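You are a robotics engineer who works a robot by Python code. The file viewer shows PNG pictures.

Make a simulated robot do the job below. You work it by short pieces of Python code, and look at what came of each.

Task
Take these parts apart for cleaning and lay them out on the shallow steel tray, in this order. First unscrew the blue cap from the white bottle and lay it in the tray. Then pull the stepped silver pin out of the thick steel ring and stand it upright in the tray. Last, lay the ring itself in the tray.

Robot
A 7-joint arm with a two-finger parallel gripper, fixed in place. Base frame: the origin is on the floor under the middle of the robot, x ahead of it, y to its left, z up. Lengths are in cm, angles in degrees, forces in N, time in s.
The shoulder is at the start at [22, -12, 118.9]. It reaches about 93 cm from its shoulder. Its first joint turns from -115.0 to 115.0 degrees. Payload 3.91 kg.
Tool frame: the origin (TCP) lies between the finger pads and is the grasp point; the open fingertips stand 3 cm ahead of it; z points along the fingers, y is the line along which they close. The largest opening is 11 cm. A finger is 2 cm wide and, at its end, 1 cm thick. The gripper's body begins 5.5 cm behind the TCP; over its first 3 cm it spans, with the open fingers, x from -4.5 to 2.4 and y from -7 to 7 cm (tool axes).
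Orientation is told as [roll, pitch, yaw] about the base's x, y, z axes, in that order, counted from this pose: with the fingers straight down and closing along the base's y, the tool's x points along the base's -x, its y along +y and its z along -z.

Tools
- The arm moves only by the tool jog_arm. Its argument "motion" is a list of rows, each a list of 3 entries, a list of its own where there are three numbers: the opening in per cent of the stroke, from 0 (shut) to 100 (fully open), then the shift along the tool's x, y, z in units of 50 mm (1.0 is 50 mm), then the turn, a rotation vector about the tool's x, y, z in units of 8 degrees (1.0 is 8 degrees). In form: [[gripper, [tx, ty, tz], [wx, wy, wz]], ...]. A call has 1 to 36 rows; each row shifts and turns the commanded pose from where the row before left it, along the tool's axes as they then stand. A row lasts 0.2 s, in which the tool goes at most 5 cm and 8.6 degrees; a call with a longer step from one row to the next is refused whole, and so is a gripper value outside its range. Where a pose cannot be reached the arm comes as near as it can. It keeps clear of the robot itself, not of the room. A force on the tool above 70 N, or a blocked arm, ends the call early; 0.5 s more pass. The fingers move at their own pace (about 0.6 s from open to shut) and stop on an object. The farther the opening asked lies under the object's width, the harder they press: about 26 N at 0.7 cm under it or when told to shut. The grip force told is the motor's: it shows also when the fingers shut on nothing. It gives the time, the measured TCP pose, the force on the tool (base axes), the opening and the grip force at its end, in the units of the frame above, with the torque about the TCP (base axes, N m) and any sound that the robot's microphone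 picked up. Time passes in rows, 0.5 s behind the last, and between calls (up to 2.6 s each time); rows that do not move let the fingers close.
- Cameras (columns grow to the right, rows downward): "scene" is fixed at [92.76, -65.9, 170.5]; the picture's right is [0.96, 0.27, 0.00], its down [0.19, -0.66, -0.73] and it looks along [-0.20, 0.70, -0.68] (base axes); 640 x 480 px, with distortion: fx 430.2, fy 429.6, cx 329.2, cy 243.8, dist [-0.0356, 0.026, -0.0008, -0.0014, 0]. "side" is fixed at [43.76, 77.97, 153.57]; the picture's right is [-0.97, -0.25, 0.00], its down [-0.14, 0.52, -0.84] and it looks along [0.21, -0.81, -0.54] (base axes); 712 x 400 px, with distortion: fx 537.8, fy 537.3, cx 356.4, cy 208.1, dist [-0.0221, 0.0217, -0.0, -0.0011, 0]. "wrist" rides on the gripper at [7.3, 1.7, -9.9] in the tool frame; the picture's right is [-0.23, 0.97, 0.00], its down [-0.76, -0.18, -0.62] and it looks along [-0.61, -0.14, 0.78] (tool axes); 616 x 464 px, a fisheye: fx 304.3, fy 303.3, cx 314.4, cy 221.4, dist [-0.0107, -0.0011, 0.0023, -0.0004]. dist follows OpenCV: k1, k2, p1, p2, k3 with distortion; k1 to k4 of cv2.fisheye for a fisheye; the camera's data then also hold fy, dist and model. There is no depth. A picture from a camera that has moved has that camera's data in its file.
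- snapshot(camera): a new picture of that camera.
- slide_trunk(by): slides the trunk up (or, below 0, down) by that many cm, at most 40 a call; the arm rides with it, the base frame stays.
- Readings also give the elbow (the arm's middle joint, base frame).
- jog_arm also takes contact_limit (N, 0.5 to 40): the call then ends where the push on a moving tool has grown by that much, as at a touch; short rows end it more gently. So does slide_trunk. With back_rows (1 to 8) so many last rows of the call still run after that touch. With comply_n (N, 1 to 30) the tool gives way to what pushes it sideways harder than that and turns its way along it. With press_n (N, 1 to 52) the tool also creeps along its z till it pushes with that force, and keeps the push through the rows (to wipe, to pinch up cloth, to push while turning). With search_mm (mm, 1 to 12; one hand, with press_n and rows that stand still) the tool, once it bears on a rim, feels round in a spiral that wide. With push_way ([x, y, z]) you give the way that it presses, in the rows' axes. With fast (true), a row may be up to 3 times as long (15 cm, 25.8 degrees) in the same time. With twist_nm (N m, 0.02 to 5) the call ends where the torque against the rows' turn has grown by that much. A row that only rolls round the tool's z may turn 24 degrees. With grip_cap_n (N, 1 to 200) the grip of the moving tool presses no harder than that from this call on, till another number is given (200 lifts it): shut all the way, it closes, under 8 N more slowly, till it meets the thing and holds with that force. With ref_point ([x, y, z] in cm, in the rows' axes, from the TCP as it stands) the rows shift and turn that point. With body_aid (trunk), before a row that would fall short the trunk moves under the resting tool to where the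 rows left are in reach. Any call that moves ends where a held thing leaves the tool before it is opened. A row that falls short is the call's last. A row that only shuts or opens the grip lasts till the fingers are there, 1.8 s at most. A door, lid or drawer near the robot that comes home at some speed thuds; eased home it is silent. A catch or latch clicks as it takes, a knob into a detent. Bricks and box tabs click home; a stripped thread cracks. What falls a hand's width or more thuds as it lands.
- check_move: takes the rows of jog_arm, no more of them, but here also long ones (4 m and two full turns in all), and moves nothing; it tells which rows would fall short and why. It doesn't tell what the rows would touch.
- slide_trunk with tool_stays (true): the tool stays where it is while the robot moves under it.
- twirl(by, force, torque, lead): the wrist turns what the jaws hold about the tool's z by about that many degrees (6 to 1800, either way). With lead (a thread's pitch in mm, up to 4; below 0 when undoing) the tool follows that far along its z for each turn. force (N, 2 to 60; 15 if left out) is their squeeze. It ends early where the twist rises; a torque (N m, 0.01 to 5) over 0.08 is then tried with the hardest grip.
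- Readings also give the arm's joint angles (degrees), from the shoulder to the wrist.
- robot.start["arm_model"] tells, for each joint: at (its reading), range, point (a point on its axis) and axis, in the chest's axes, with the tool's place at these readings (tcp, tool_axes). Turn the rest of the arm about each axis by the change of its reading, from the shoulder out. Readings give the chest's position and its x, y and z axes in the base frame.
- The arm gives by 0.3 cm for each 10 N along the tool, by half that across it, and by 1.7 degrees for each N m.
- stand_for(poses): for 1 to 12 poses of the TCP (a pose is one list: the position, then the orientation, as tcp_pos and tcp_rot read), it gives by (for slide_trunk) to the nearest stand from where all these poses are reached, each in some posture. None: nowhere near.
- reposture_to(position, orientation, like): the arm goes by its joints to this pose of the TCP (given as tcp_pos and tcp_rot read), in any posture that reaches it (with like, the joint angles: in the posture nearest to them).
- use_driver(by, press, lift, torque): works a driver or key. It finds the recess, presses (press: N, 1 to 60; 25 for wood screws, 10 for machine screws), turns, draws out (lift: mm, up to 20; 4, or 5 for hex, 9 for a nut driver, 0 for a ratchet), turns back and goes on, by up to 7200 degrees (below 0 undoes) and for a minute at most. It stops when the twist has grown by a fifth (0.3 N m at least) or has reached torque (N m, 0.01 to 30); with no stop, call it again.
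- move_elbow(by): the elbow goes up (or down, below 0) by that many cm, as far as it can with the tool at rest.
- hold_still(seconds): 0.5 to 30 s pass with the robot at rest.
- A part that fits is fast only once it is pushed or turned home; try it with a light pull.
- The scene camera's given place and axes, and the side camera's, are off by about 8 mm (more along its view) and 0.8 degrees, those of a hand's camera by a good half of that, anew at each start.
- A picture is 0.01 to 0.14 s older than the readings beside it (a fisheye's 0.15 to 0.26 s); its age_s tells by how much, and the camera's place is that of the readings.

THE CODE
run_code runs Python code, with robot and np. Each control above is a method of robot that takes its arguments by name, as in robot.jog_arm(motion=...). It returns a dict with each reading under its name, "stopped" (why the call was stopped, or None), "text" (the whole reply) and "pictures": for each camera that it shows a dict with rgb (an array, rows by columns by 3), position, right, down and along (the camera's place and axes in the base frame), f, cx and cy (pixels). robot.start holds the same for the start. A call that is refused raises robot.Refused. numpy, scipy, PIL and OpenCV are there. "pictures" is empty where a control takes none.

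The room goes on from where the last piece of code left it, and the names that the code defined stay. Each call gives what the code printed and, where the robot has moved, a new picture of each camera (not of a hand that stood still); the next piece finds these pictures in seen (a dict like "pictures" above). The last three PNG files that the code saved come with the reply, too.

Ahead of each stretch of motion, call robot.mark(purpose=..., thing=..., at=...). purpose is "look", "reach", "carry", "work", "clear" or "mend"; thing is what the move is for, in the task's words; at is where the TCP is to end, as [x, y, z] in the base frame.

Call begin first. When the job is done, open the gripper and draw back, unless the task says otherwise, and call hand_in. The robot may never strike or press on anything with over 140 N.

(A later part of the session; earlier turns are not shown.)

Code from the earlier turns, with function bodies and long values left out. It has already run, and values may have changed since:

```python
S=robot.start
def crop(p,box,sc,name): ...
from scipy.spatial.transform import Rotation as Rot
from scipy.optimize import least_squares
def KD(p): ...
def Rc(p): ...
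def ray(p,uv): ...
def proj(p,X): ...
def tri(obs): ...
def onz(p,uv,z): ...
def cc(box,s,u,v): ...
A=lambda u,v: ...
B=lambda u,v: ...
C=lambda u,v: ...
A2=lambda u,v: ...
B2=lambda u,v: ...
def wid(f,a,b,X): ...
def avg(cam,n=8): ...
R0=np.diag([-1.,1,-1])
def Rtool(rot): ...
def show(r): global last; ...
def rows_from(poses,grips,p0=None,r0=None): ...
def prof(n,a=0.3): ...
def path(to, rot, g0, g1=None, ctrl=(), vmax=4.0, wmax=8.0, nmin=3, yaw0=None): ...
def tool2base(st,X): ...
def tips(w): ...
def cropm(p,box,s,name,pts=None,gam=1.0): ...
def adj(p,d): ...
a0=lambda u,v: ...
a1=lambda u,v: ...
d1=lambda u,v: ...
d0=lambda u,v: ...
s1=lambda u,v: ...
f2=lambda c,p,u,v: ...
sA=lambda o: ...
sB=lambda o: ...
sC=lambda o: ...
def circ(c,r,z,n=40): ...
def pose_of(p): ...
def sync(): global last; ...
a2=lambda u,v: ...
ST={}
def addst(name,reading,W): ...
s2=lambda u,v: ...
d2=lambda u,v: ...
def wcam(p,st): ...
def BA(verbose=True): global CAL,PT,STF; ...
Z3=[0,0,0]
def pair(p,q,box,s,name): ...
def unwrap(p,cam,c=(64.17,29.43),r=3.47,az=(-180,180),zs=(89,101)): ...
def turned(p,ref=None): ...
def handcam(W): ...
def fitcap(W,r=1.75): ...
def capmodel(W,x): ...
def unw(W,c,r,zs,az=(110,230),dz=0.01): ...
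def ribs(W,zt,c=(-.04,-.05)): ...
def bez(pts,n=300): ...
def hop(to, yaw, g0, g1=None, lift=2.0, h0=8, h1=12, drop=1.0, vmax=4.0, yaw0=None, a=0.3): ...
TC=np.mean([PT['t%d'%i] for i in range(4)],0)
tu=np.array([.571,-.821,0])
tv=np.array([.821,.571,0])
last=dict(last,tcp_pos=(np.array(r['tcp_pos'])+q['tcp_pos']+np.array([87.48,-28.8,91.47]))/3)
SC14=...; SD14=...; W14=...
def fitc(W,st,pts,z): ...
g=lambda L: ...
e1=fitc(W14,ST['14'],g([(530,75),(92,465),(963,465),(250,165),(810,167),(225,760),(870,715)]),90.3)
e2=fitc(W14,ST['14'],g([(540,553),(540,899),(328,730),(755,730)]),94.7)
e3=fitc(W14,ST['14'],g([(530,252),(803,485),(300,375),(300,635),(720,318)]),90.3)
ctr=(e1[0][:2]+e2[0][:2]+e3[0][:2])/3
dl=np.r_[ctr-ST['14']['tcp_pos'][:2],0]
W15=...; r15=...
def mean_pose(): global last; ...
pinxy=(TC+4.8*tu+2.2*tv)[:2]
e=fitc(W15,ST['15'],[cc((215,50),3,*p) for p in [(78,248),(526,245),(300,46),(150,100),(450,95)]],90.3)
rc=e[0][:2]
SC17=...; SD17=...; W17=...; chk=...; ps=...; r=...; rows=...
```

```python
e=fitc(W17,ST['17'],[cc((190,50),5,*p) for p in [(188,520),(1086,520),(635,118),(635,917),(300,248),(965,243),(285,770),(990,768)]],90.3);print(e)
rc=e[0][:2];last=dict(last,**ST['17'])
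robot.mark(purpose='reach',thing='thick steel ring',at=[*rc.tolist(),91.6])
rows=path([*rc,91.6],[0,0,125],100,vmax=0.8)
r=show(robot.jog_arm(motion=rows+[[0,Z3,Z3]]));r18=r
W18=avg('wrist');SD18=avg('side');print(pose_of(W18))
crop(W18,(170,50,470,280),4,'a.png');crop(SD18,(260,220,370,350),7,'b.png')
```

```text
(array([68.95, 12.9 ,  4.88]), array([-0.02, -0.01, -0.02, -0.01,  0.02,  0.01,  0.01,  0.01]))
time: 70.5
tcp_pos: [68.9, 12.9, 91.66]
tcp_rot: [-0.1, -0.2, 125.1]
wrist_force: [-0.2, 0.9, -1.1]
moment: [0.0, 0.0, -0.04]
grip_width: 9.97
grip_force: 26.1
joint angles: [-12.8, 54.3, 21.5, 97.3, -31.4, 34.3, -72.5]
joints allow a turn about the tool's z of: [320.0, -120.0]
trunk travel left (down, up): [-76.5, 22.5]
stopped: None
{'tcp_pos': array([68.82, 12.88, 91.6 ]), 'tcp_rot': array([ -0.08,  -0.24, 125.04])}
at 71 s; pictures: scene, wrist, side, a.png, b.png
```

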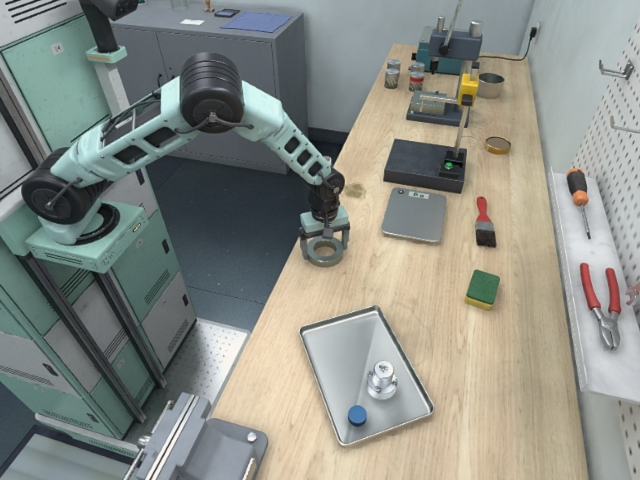

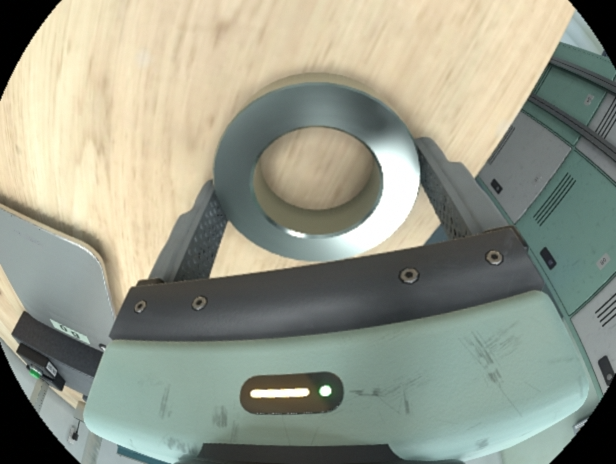

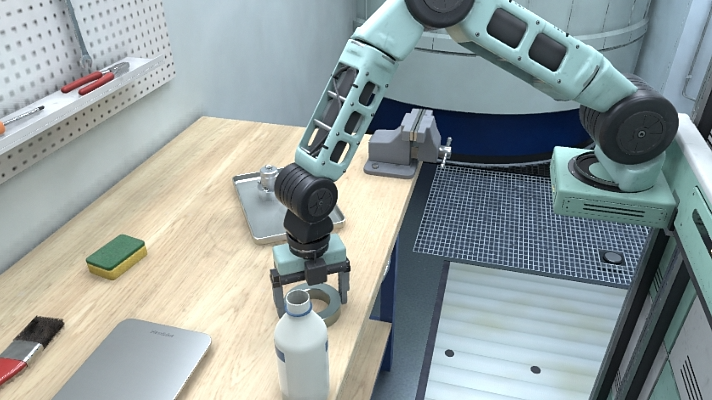

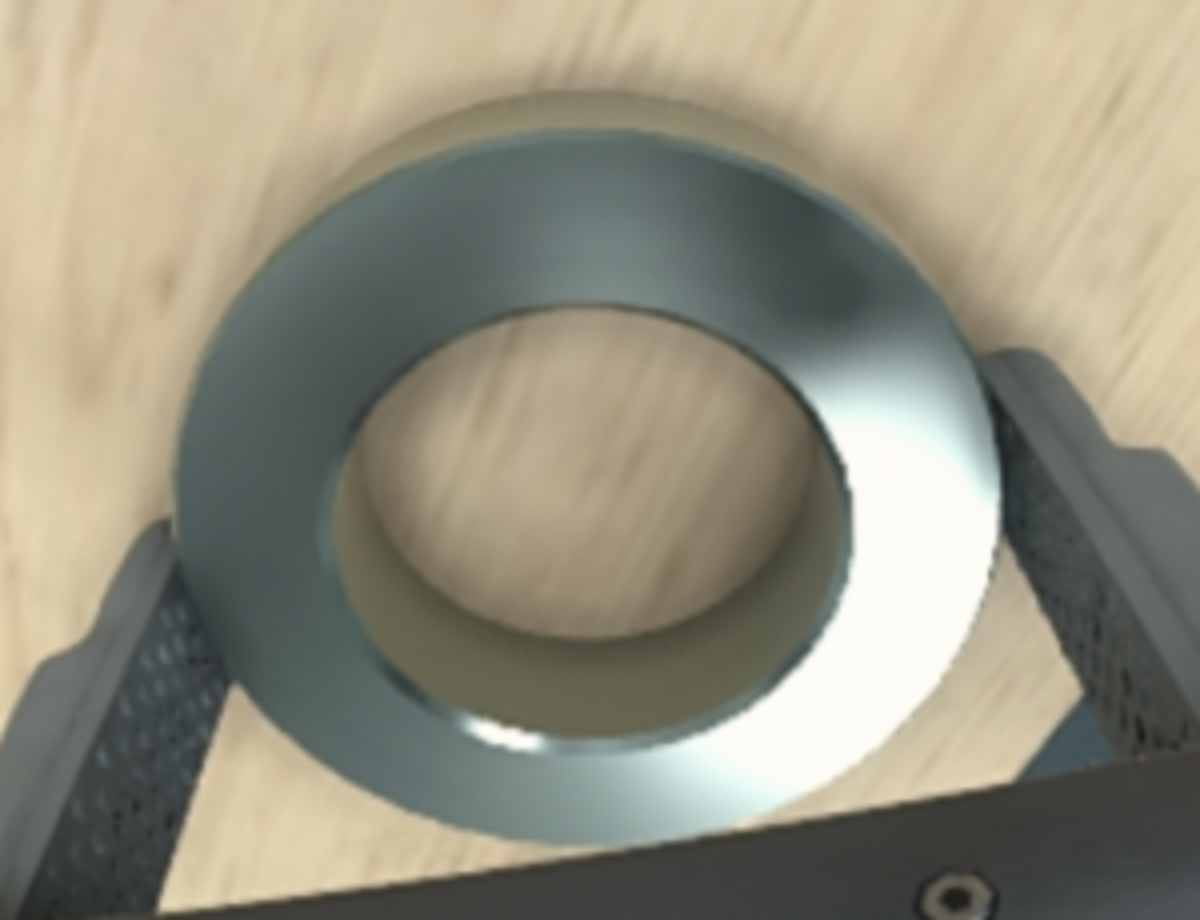

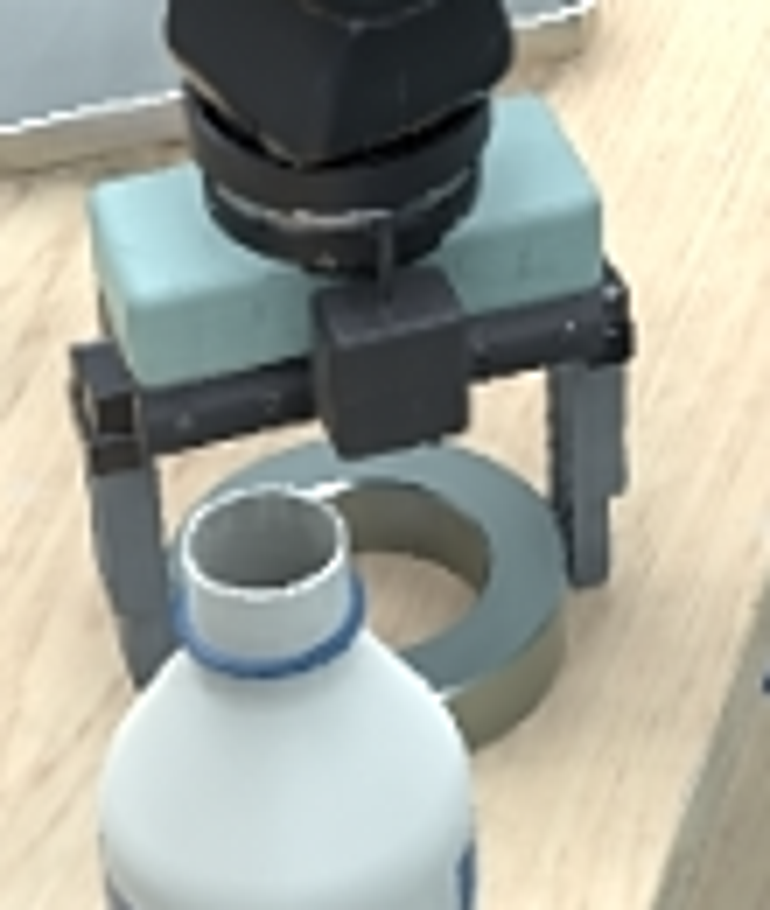

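```python
mean_pose()
ringxy=(TC-6.0*tu-0.5*tv)[:2];print(ringxy)
rows,ps=hop([*ringxy,93.3],125,0,lift=1.2,h0=6,h1=3.5,drop=2.0,vmax=3.0)
chk=robot.check_move(motion=rows+[[0,[0,0,.4],Z3]])['text'];print(len(rows),chk)
if chk.startswith('every'):
    robot.mark(purpose='carry',thing='thick steel ring',at=[*ringxy.tolist(),91.9])
    r=show(robot.jog_arm(motion=rows))
    if r['stopped'] is None and r['grip_width']>9.5:
        r=show(robot.jog_arm(motion=[[0,[0,0,.045],Z3]]*11,contact_limit=max(4,-r['wrist_force'][2]+1)))
    W19=avg('wrist');SC19=avg('scene');SD19=avg('side');print(pose_of(W19))
    pair(W18,W19,(170,50,470,280),2,'a.png');crop(SD19,(220,110,360,260),7,'b.png')
```

```text
[ 82.33 -13.81]
17 every row is in reach
time: 72.6
tcp_pos: [75.0, 0.65, 97.54]
tcp_rot: [0.0, -0.2, 125.1]
wrist_force: [-0.2, 1.7, 0.3]
moment: [-0.01, 0.03, 0.03]
grip_width: 4.94
grip_force: 0.1
joint angles: [4.2, 49.9, 25.8, 94.7, -29.4, 42.4, -89.3]
joints allow a turn about the tool's z of: [330.0, -100.0]
trunk travel left (down, up): [-76.5, 22.5]
stopped in row 9: the held thing left the tool; the commanded pose is now the measured one
stopped: stopped in row 9: the held thing left the tool; the commanded pose is now the measured one
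{'tcp_pos': array([75.  ,  0.69, 97.55]), 'tcp_rot': array([  0.05,  -0.36, 125.19])}
at 73 s; pictures: scene, wrist, side, a.png, b.png
```

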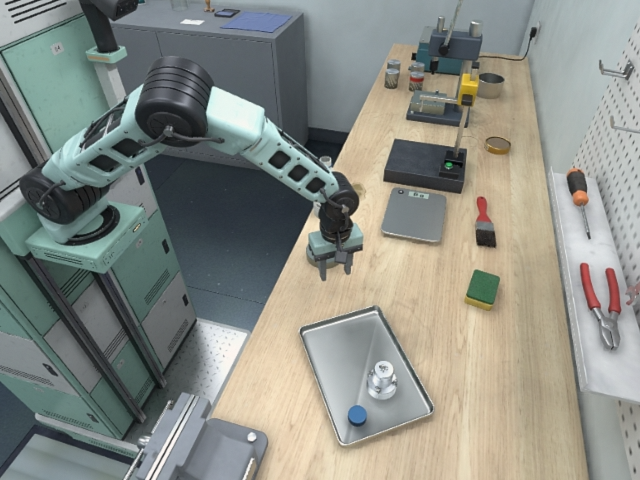

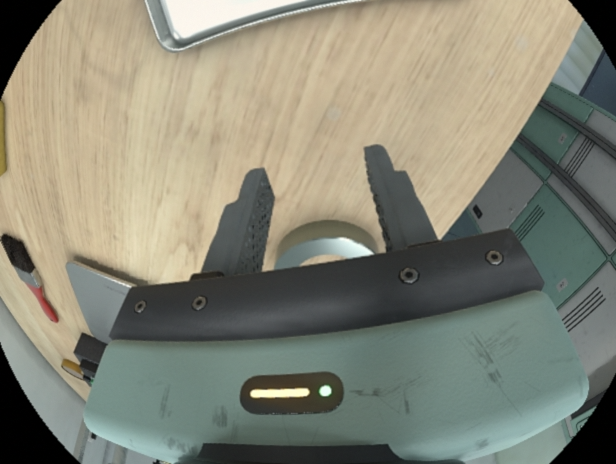

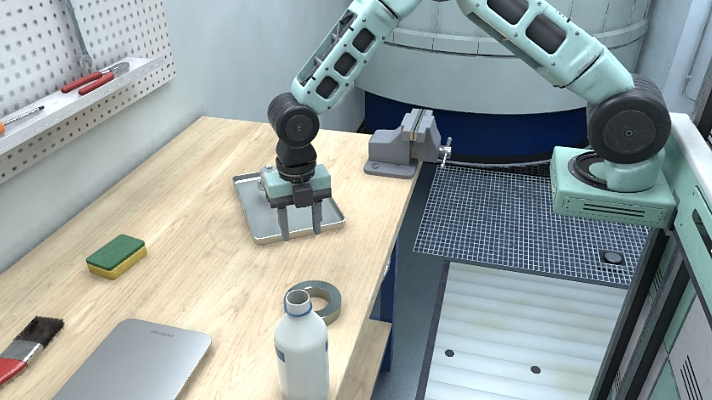

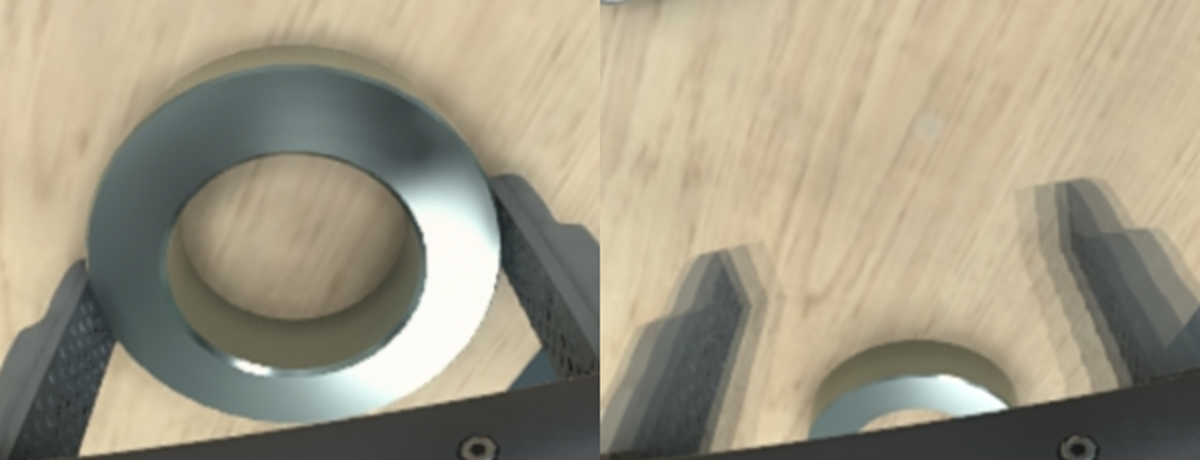

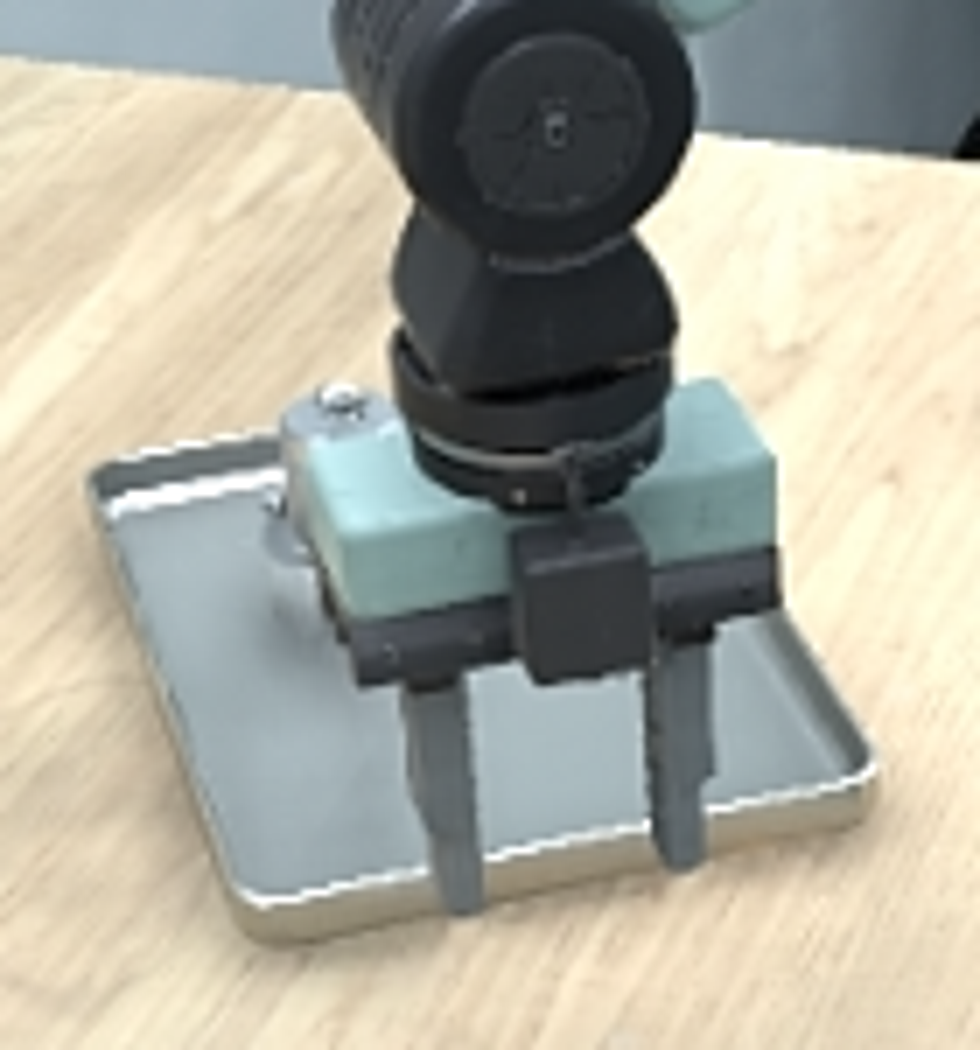

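```python
r19=r
W19=avg('wrist');SC19=avg('scene');SD19=avg('side');addst('19',(r['tcp_pos'],r['tcp_rot']),W19)
M=np.vstack([circ(rc,4.9,90.3),circ(rc,4.9,88.1),circ(rc,3,90.3)])
cropm(adj(wcam(W19,ST['19']),CAL['wrist']),(250,190,400,290),7,'a.png',M)
pair(SD17,SD19,(270,270,355,340),8,'b.png');pair(SC17,SC19,(295,225,365,285),9,'c.png')
addst('18',(r18['tcp_pos'],r18['tcp_rot']),W18)
for z in (90.0,90.3):
    print(fitc(W18,ST['18'],[cc((170,50),4,*p) for p in [(177,490),(1001,490),(590,128),(590,846),(290,240),(890,243),(240,690)]],z),ST['18'])
```

```text
(array([68.86, 12.93,  4.94]), array([-0.06, -0.02,  0.03,  0.  ,  0.  ,  0.01,  0.04])) {'tcp_pos': array([68.86, 12.89, 91.63]), 'tcp_rot': array([ -0.09,  -0.22, 125.07])}
(array([68.93, 12.76,  4.82]), array([-0.06, -0.02,  0.03,  0.  ,  0.  ,  0.01,  0.04])) {'tcp_pos': array([68.86, 12.89, 91.63]), 'tcp_rot': array([ -0.09,  -0.22, 125.07])}
at 73 s; pictures: a.png, b.png, c.png
```

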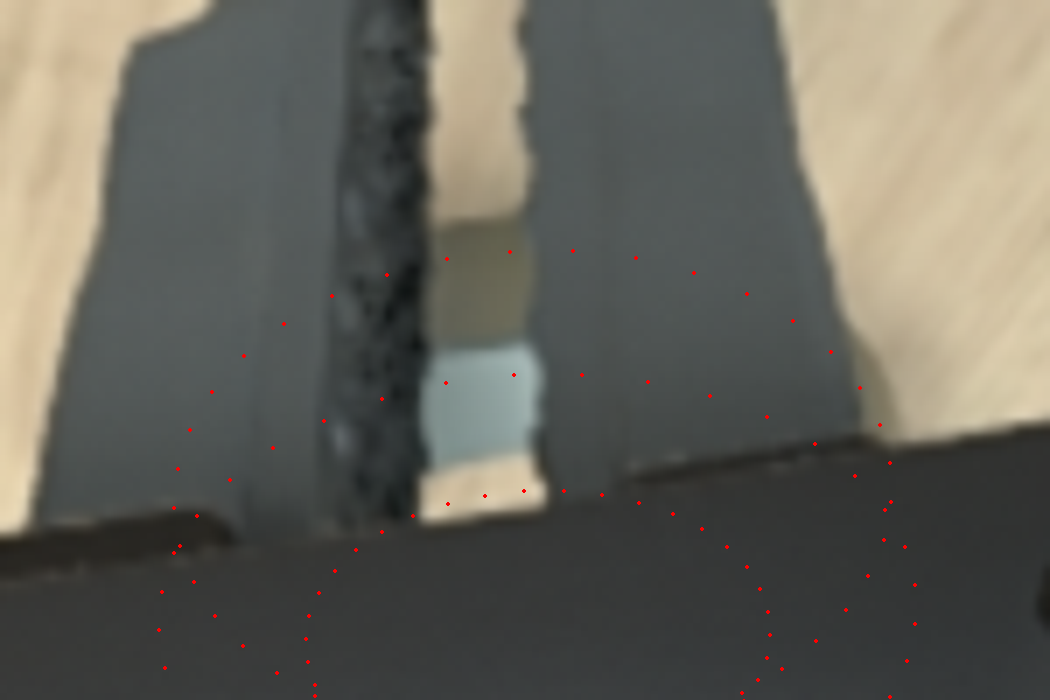

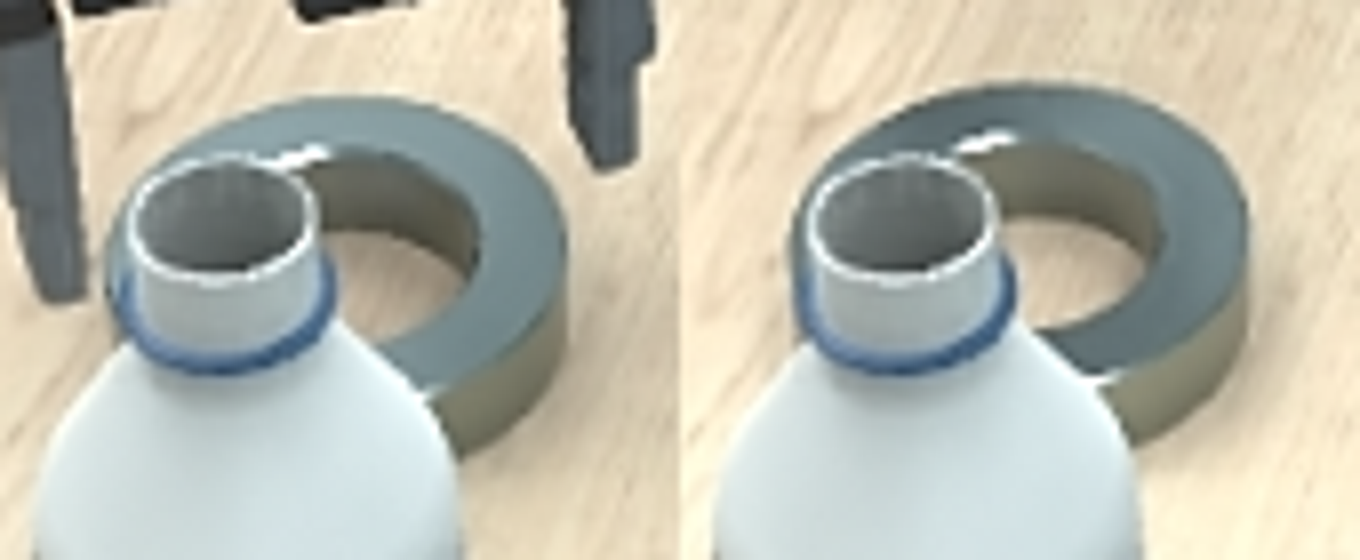

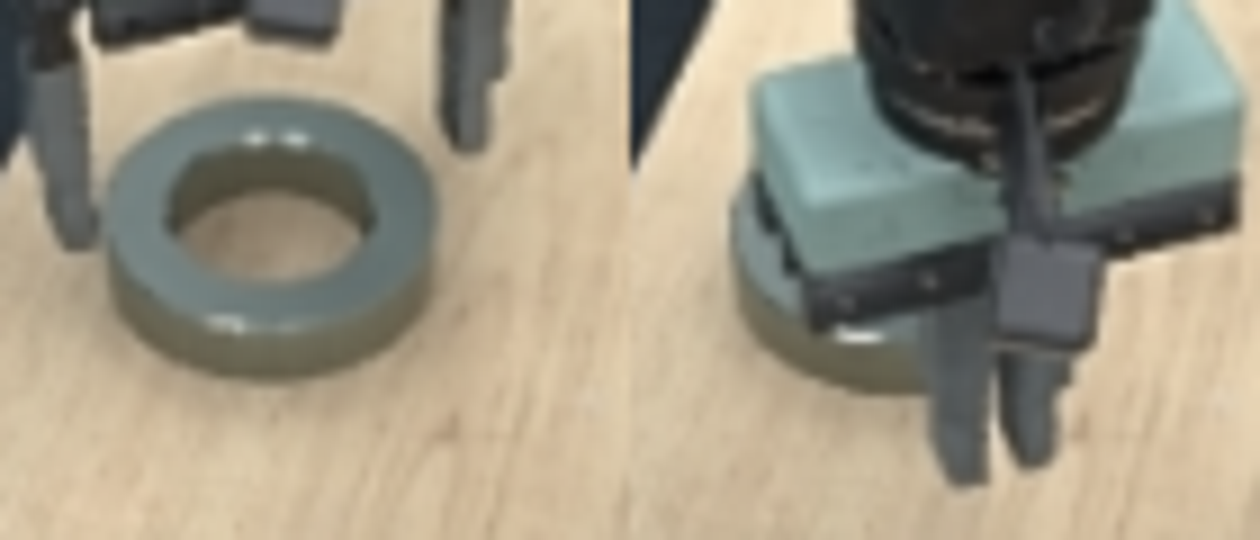

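```python
AM=S['arm_model']
def fk(q):
    R=np.eye(3);t=np.zeros(3);ax=[];pts=[]
    for a,p,d in zip(AM['axis'],AM['point'],np.radians(np.array(q)-AM['at'])):
        a=np.array(a);p=np.array(p);ax.append(R@a);pts.append(R@p+t)
        Ri=Rot.from_rotvec(a/np.linalg.norm(a)*d).as_matrix();t=t+R@(p-Ri@p);R=R@Ri
    x=R@np.array(AM['tcp'])+t
    J=np.array([np.r_[np.cross(a,x-p)/30,a] for a,p in zip(ax,pts)]).T
    return x+np.array(r19['chest position']),R@np.array(AM['tool_axes']).T,J
def sim(q,poses):
    q=np.array(q,float);out=[]
    for p,rot in poses:
        for _ in range(30):
            x,R,J=fk(q);e=np.r_[(p-x)/30,Rot.from_matrix(Rtool(rot)@R.T).as_rotvec()]
            q+=np.degrees(J.T@np.linalg.solve(J@J.T+1e-4*np.eye(6),e*0.3))
        out.append(q.copy())
    return np.array(out)
def tilted(c,yaw,phi,zb=88.05,ztcp=91.25,rg=3.9,ro=4.93):
    d=np.array([-np.sin(np.radians(yaw)),np.cos(np.radians(yaw)),0]);c=np.r_[c[:2],zb]
    piv=c+ro*d;p=c-rg*d+[0,0,ztcp-88.05];Q=Rot.from_rotvec(np.cross([0,0,1],d)*np.radians(phi)).as_matrix()
    return piv+Q@(p-piv),Rot.from_matrix(Q@Rtool([0,0,yaw])@R0.T).as_euler('xyz',degrees=True)
rc2=np.array([68.9,12.45])
print(fk(r19['joint angles'])[0],r19['tcp_pos'])
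for yaw in (125,135):
    ps=[tilted(rc2,yaw,f) for f in range(0,61,5)]+[tilted(rc2+(ringxy-rc2)*s,yaw,60,zb=88.05+5*np.sin(np.pi*s)) for s in np.linspace(0,1,9)[1:]]+[tilted(ringxy,yaw,f) for f in range(55,-1,-5)]
    Q=sim(r19['joint angles'],ps);print(yaw);print(np.round(Q[::2]))
    print(robot.check_move(motion=rows_from(ps,[0]*len(ps)))['text'])
```

```text
[75.04  0.55 97.75] [75.0, 0.65, 97.54]
125
[[ -14.   59.   22.   88.  -31.   39.  -75.]
 [ -14.   53.   19.   99.  -34.   24.  -70.]
 [ -19.   47.   10.  108.  -37.    6.  -64.]
 [ -30.   44.   -5.  117.  -33.  -13.  -63.]
 [ -37.   44.  -14.  125.  -25.  -31.  -69.]
 [ -39.   46.  -17.  131.  -18.  -49.  -74.]
 [ -38.   50.  -17.  136.  -14.  -67.  -77.]
 [ -30.   45.  -22.  136.  -28.  -65.  -74.]
 [ -21.   44.  -26.  131.  -41.  -65.  -69.]
 [ -13.   49.  -28.  123.  -50.  -67.  -65.]
 [  -5.   57.  -29.  112.  -56.  -70.  -62.]
 [  -9.   56.  -31.  109.  -62.  -59.  -52.]
 [ -13.   56.  -33.  103.  -73.  -50.  -39.]
 [ -17.   58.  -36.   97.  -87.  -45.  -22.]
 [ -21.   63.  -41.   89. -102.  -46.   -3.]
 [ -24.   69.  -47.   79. -113.  -53.   12.]
 [ -25.   76.  -51.   68. -121.  -62.   25.]]
every row is in reach
135
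[[ -13.   59.   24.   88.  -34.   40.  -82.]
 [ -11.   54.   23.   98.  -37.   25.  -78.]
 [ -13.   48.   17.  108.  -39.    8.  -74.]
 [ -19.   45.    6.  116.  -38.  -11.  -73.]
 [ -23.   44.   -1.  124.  -32.  -29.  -79.]
 [ -22.   45.   -3.  130.  -29.  -46.  -84.]
 [ -20.   49.   -3.  134.  -28.  -63.  -89.]
 [ -11.   43.   -7.  132.  -43.  -59.  -82.]
 [  -3.   42.  -10.  127.  -56.  -58.  -75.]
 [   3.   47.  -12.  118.  -66.  -60.  -69.]
 [   9.   56.  -14.  106.  -73.  -63.  -65.]
 [   4.   54.  -17.  103.  -78.  -54.  -55.]
 [  -2.   54.  -20.   99.  -87.  -46.  -43.]
 [  -8.   56.  -25.   94.  -99.  -42.  -26.]
 [ -15.   60.  -32.   87. -111.  -44.   -9.]
 [ -20.   66.  -38.   79. -121.  -50.    6.]
 [ -23.   72.  -44.   70. -128.  -57.   17.]]
every row is in reach
at 73 s; pictures: scene, wrist, side
```

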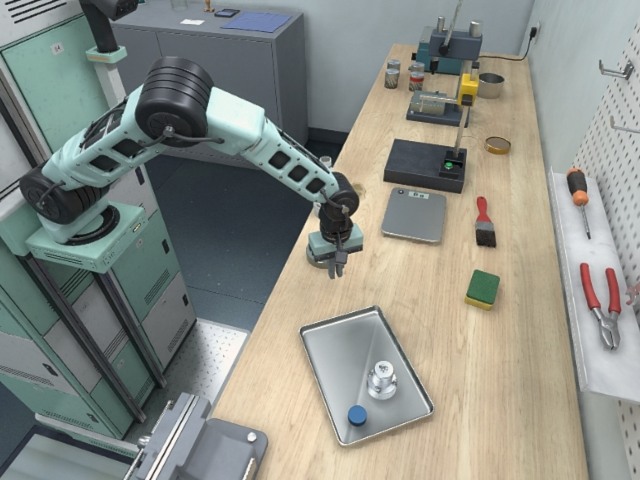

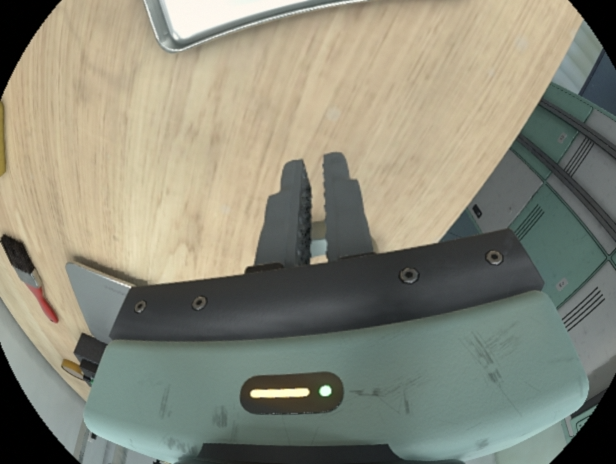

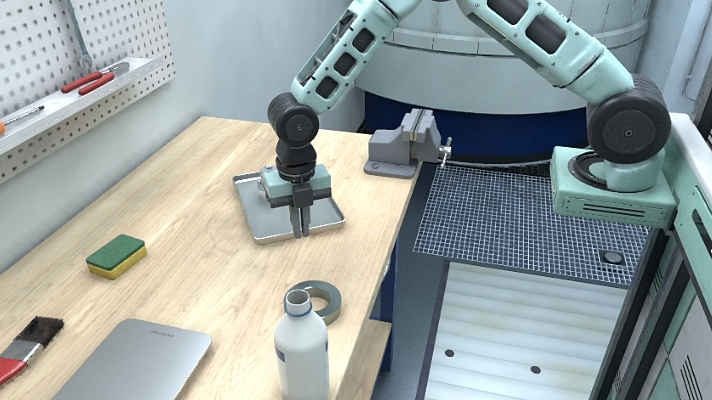

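```python
last=dict(last,**ST['19'])
gp,_=tilted(rc2,135,0);print(gp)
robot.mark(purpose='mend',thing='thick steel ring',at=[gp[0],gp[1],94.2])
rows=path([gp[0],gp[1],94.2],[0,0,135],20,36,ctrl=[[gp[0],gp[1],97.6]],vmax=3)
r=show(robot.jog_arm(motion=rows));r20=r
W20=avg('wrist');SC20=avg('scene');SD20=avg('side');print(pose_of(W20));addst('20',(r['tcp_pos'],r['tcp_rot']),W20)
M=np.vstack([circ(rc2,4.95,90.1),circ(rc2,4.95,88.05),circ(rc2,3,90.1),circ(rc2,3,88.05)])
cropm(adj(wcam(W20,ST['20']),CAL['wrist']),(250,50,490,240),5,'a.png',M);crop(SC20,(290,190,370,280),9,'b.png')
```

```text
[71.66 15.21 91.25]
time: 75.4
tcp_pos: [71.81, 15.51, 94.12]
tcp_rot: [0.1, 0.1, 135.0]
wrist_force: [0.0, 0.2, 0.0]
moment: [0.03, 0.03, 0.01]
grip_width: 3.98
grip_force: 0.0
joint angles: [-12.3, 56.1, 25.8, 88.7, -32.5, 42.8, -82.6]
joints allow a turn about the tool's z of: [320.0, -110.0]
trunk travel left (down, up): [-76.5, 22.5]
stopped: None
{'tcp_pos': array([71.8 , 15.43, 94.03]), 'tcp_rot': array([  0.06,   0.  , 135.12])}
at 75 s; pictures: scene, wrist, side, a.png, b.png
```

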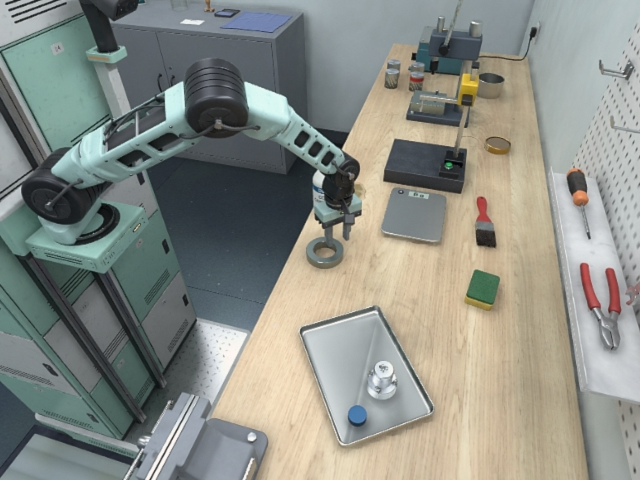

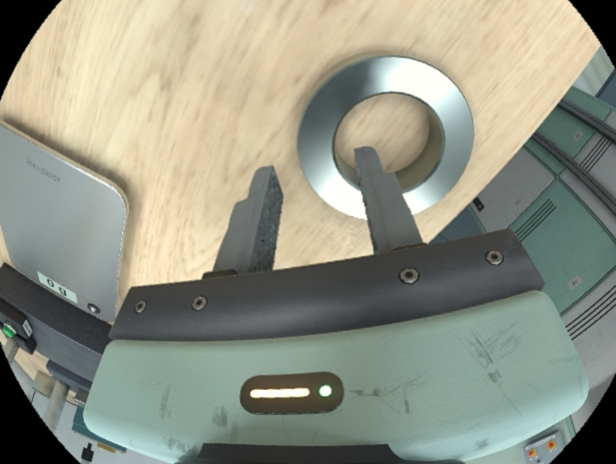

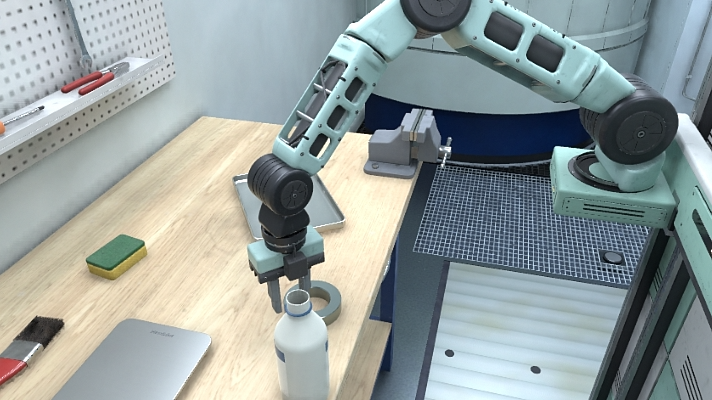

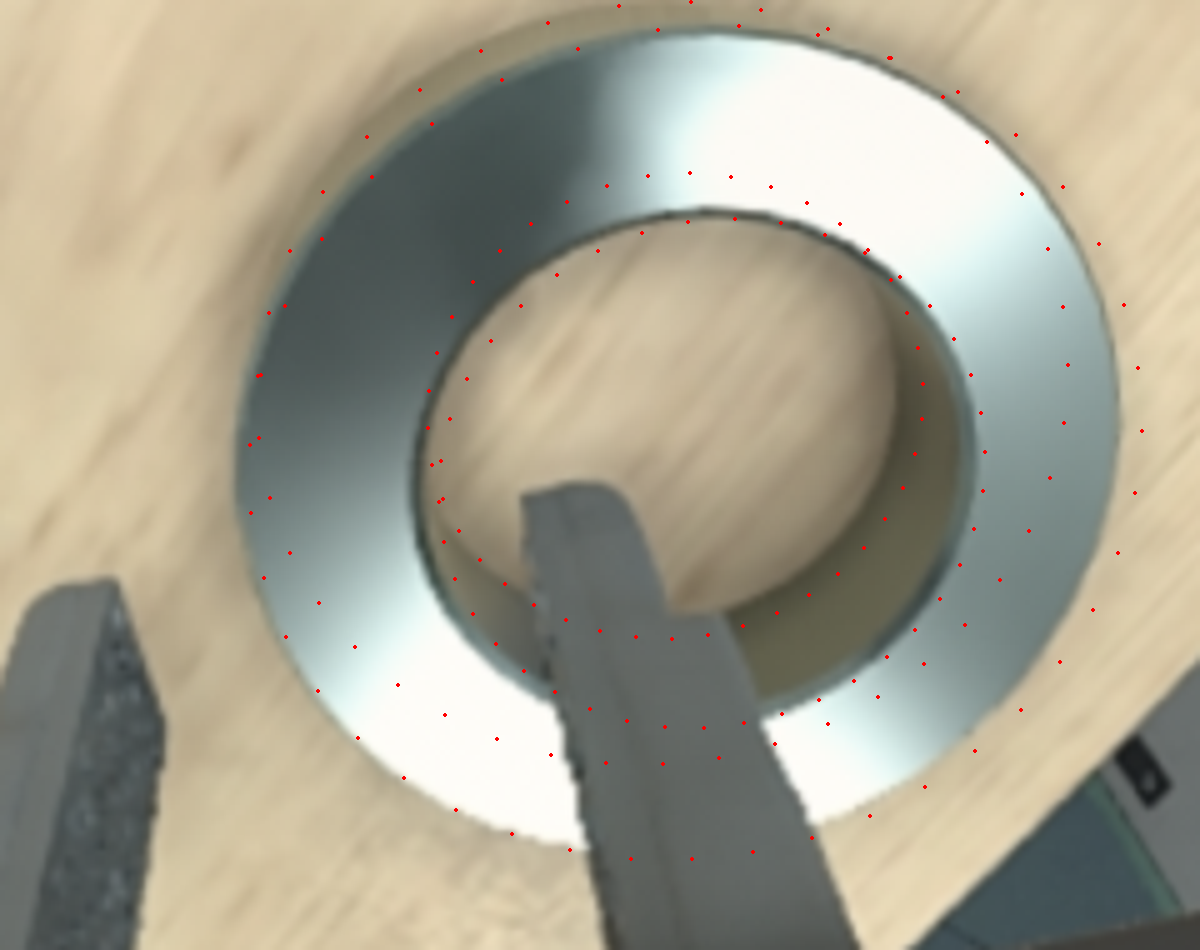

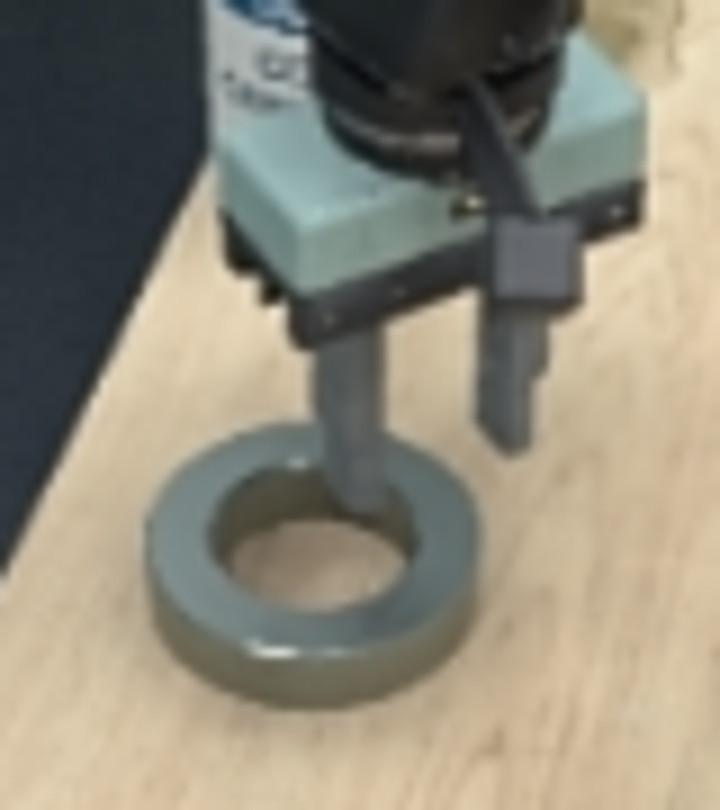

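```python
e=fitc(W20,ST['20'],[cc((250,50),5,*p) for p in [(235,470),(1121,410),(710,28),(580,849),(330,712),(1010,700),(1005,140),(370,168)]],90.15);print(e)
rc3=e[0][:2];last=dict(last,**ST['20'])
gp,_=tilted(rc3,135,0,ztcp=91.3);print(gp)
robot.mark(purpose='mend',thing='thick steel ring',at=gp.tolist())
r=show(robot.jog_arm(motion=path(gp,[0,0,135],36,vmax=0.6),contact_limit=4))
r=show(robot.jog_arm(motion=[[0,Z3,Z3]]));mean_pose();st21=dict(last)
W21=avg('wrist')
REF=[0,8.85,float(last['tcp_pos'][2]-88.05)];print(REF)
if 1.7<r['grip_width']<2.7:
    robot.mark(purpose='carry',thing='thick steel ring',at=tilted(rc3,135,18)[0].tolist())
    sgn=np.sign(rows_from([tilted(rc3,135,10)],[0])[0][2][0]);print(sgn)
    r=show(robot.jog_arm(motion=[[0,Z3,[float(sgn*x/8),0,0]] for x in (1.5,3,4,4,3.5,2)]+[[0,Z3,Z3]]*2,ref_point=REF))
    W22=avg('wrist');SC22=avg('scene');SD22=avg('side');print(pose_of(W22),tilted(rc3,135,18))
    pair(W21,W22,(250,50,520,270),3,'a.png');crop(SC22,(290,190,370,280),9,'b.png');crop(SD22,(260,220,370,350),7,'c.png')
```

```text
(array([69.1 , 12.51,  4.87]), array([ 0.03, -0.03, -0.  ,  0.01, -0.03,  0.01,  0.02, -0.01]))
[71.85 15.27 91.3 ]
time: 77.4
tcp_pos: [71.78, 15.08, 91.5]
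tcp_rot: [0.0, 0.1, 135.0]
wrist_force: [1.3, -0.3, 0.2]
moment: [0.01, -0.02, -0.03]
grip_width: 3.98
grip_force: 0.1
joint angles: [-12.6, 58.8, 24.5, 88.3, -33.6, 40.3, -82.2]
joints allow a turn about the tool's z of: [320.0, -110.0]
trunk travel left (down, up): [-76.5, 22.5]
stopped: None
time: 78.2
tcp_pos: [71.76, 15.1, 91.49]
tcp_rot: [0.1, 0.0, 134.9]
wrist_force: [-0.3, 0.9, 0.4]
mean force: [-0.31, 0.57, 0.13]
moment: [0.06, 0.04, -0.12]
grip_width: 2.13
grip_force: 26.2
joint angles: [-12.6, 58.9, 24.6, 88.3, -33.5, 40.3, -82.2]
joints allow a turn about the tool's z of: [320.0, -110.0]
trunk travel left (down, up): [-76.5, 22.5]
stopped: None
[0, 8.85, 3.3707955832280874]
1.0
time: 79.9
tcp_pos: [70.81, 13.97, 93.82]
tcp_rot: [-17.7, 0.1, 135.0]
wrist_force: [0.9, 0.2, -4.2]
mean force: [1.0, 0.71, -3.03]
moment: [-0.08, 0.05, 0.01]
grip_width: 2.13
grip_force: 25.5
joint angles: [-11.4, 49.2, 19.5, 105.9, -39.1, 12.4, -75.5]
joints allow a turn about the tool's z of: [340.0, -120.0]
trunk travel left (down, up): [-76.5, 22.5]
stopped: None
{'tcp_pos': array([70.84, 13.94, 93.88]), 'tcp_rot': array([-17.88,  -0.12, 135.17])} (array([70.85, 14.26, 93.82]), array([-18.,   0., 135.]))
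at 80 s; pictures: scene, wrist, side, a.png, b.png, c.png
```

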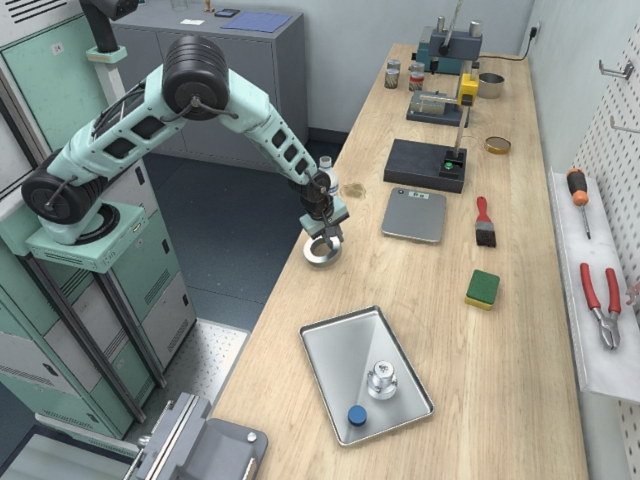

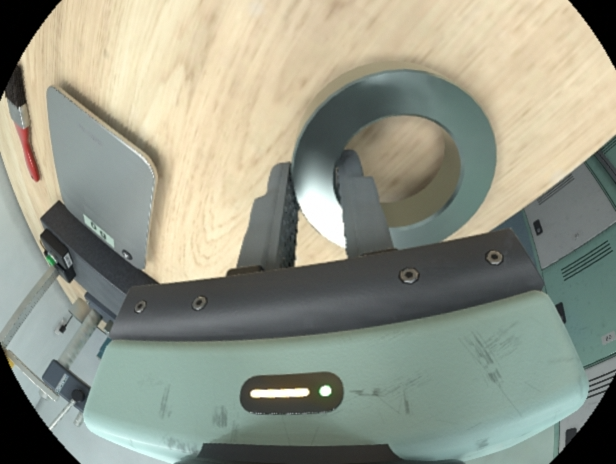

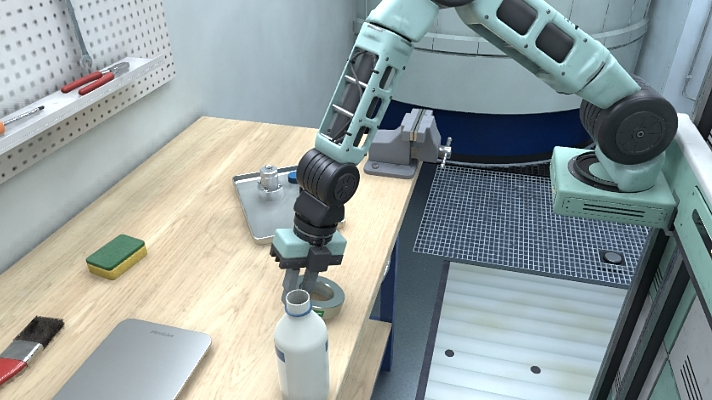

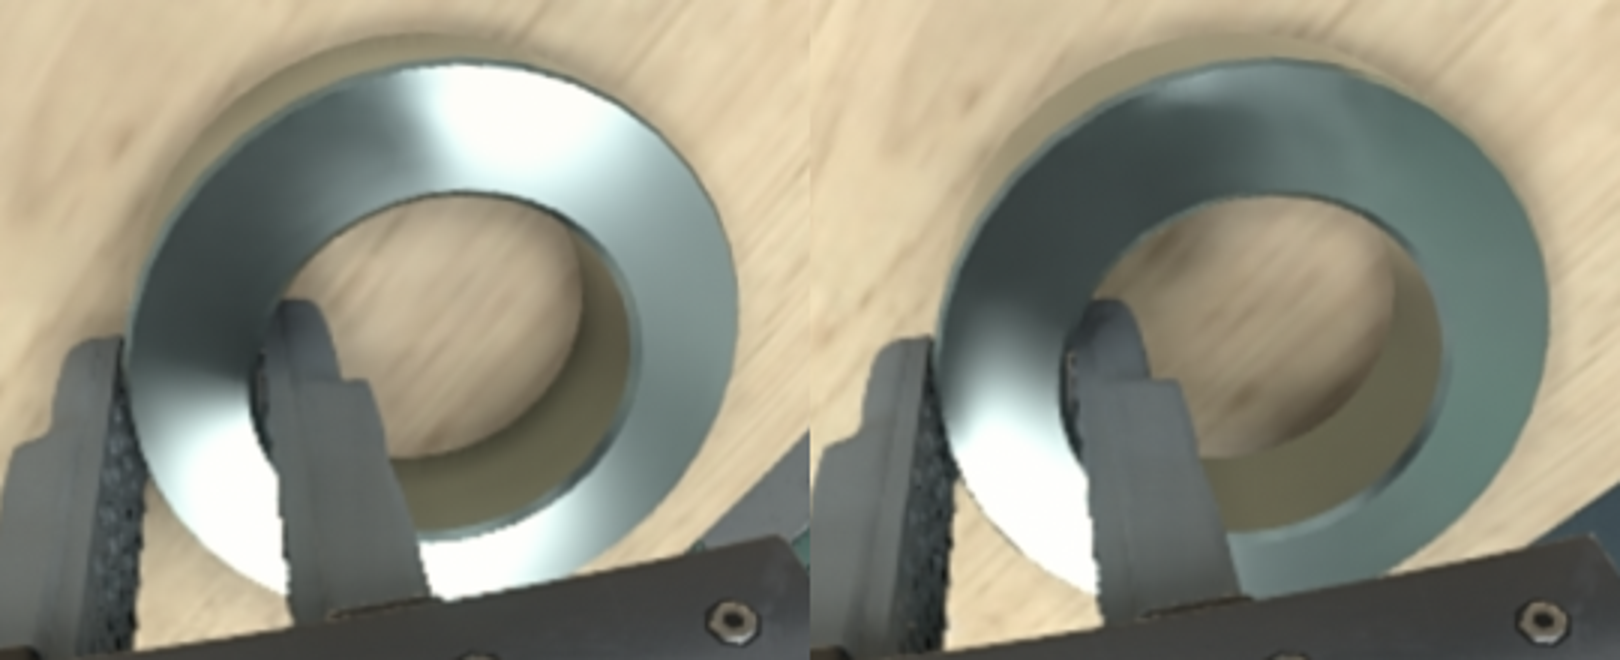

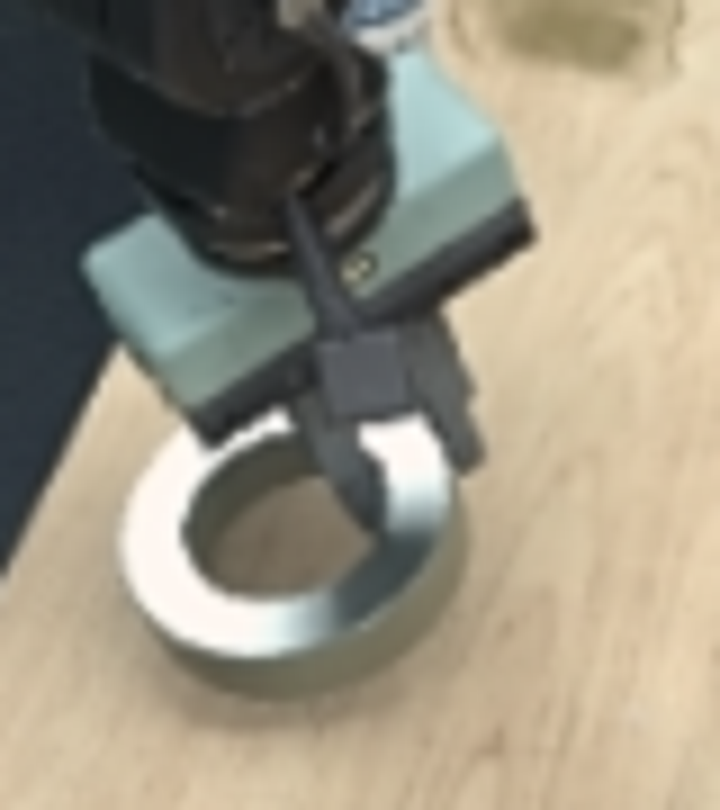

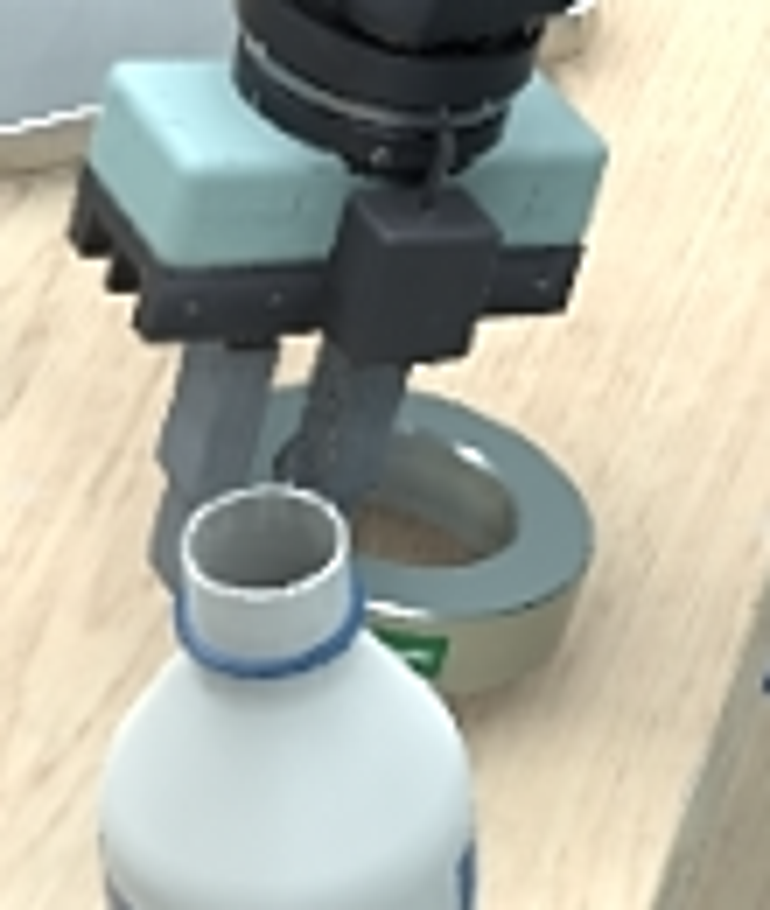

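```python
robot.mark(purpose='carry',thing='thick steel ring',at=(tilted(rc3,135,60)[0]+[0,0,0.8]).tolist())
up=Rtool([-60,0,135]).T@np.array([0,0,1.])
rows=[[0,Z3,[x/8,0,0]] for x in (1.5,3,4.5,5,5,5,5,5,4,2.5,1.5)]+[[0,(up*h/5).tolist(),Z3] for h in (.3,.4,.3)]+[[0,Z3,Z3]]*2
r=show(robot.jog_arm(motion=rows,ref_point=REF))
W23=avg('wrist');SC23=avg('scene');SD23=avg('side');print(pose_of(W23),tilted(rc3,135,60))
pair(W21,W23,(250,50,520,270),3,'a.png');crop(SC23,(260,180,370,290),8,'b.png');crop(SD23,(260,210,420,350),6,'c.png')
```

```text
time: 83.4
tcp_pos: [66.65, 9.84, 98.43]
tcp_rot: [-59.8, 0.2, 135.1]
wrist_force: [-0.3, -0.3, -8.9]
mean force: [-0.11, 0.22, -9.25]
moment: [0.01, -0.03, -0.02]
grip_width: 2.13
grip_force: 25.6
joint angles: [-20.0, 46.1, -3.9, 135.1, -28.7, -62.2, -87.9]
joints allow a turn about the tool's z of: [310.0, -180.0]
trunk travel left (down, up): [-76.5, 22.5]
stopped: None
{'tcp_pos': array([66.58, 10.  , 98.36]), 'tcp_rot': array([-59.9 ,   0.22, 135.13])} (array([66.77, 10.19, 97.3 ]), array([-60.,  -0., 135.]))
at 83 s; pictures: scene, wrist, side, a.png, b.png, c.png
```

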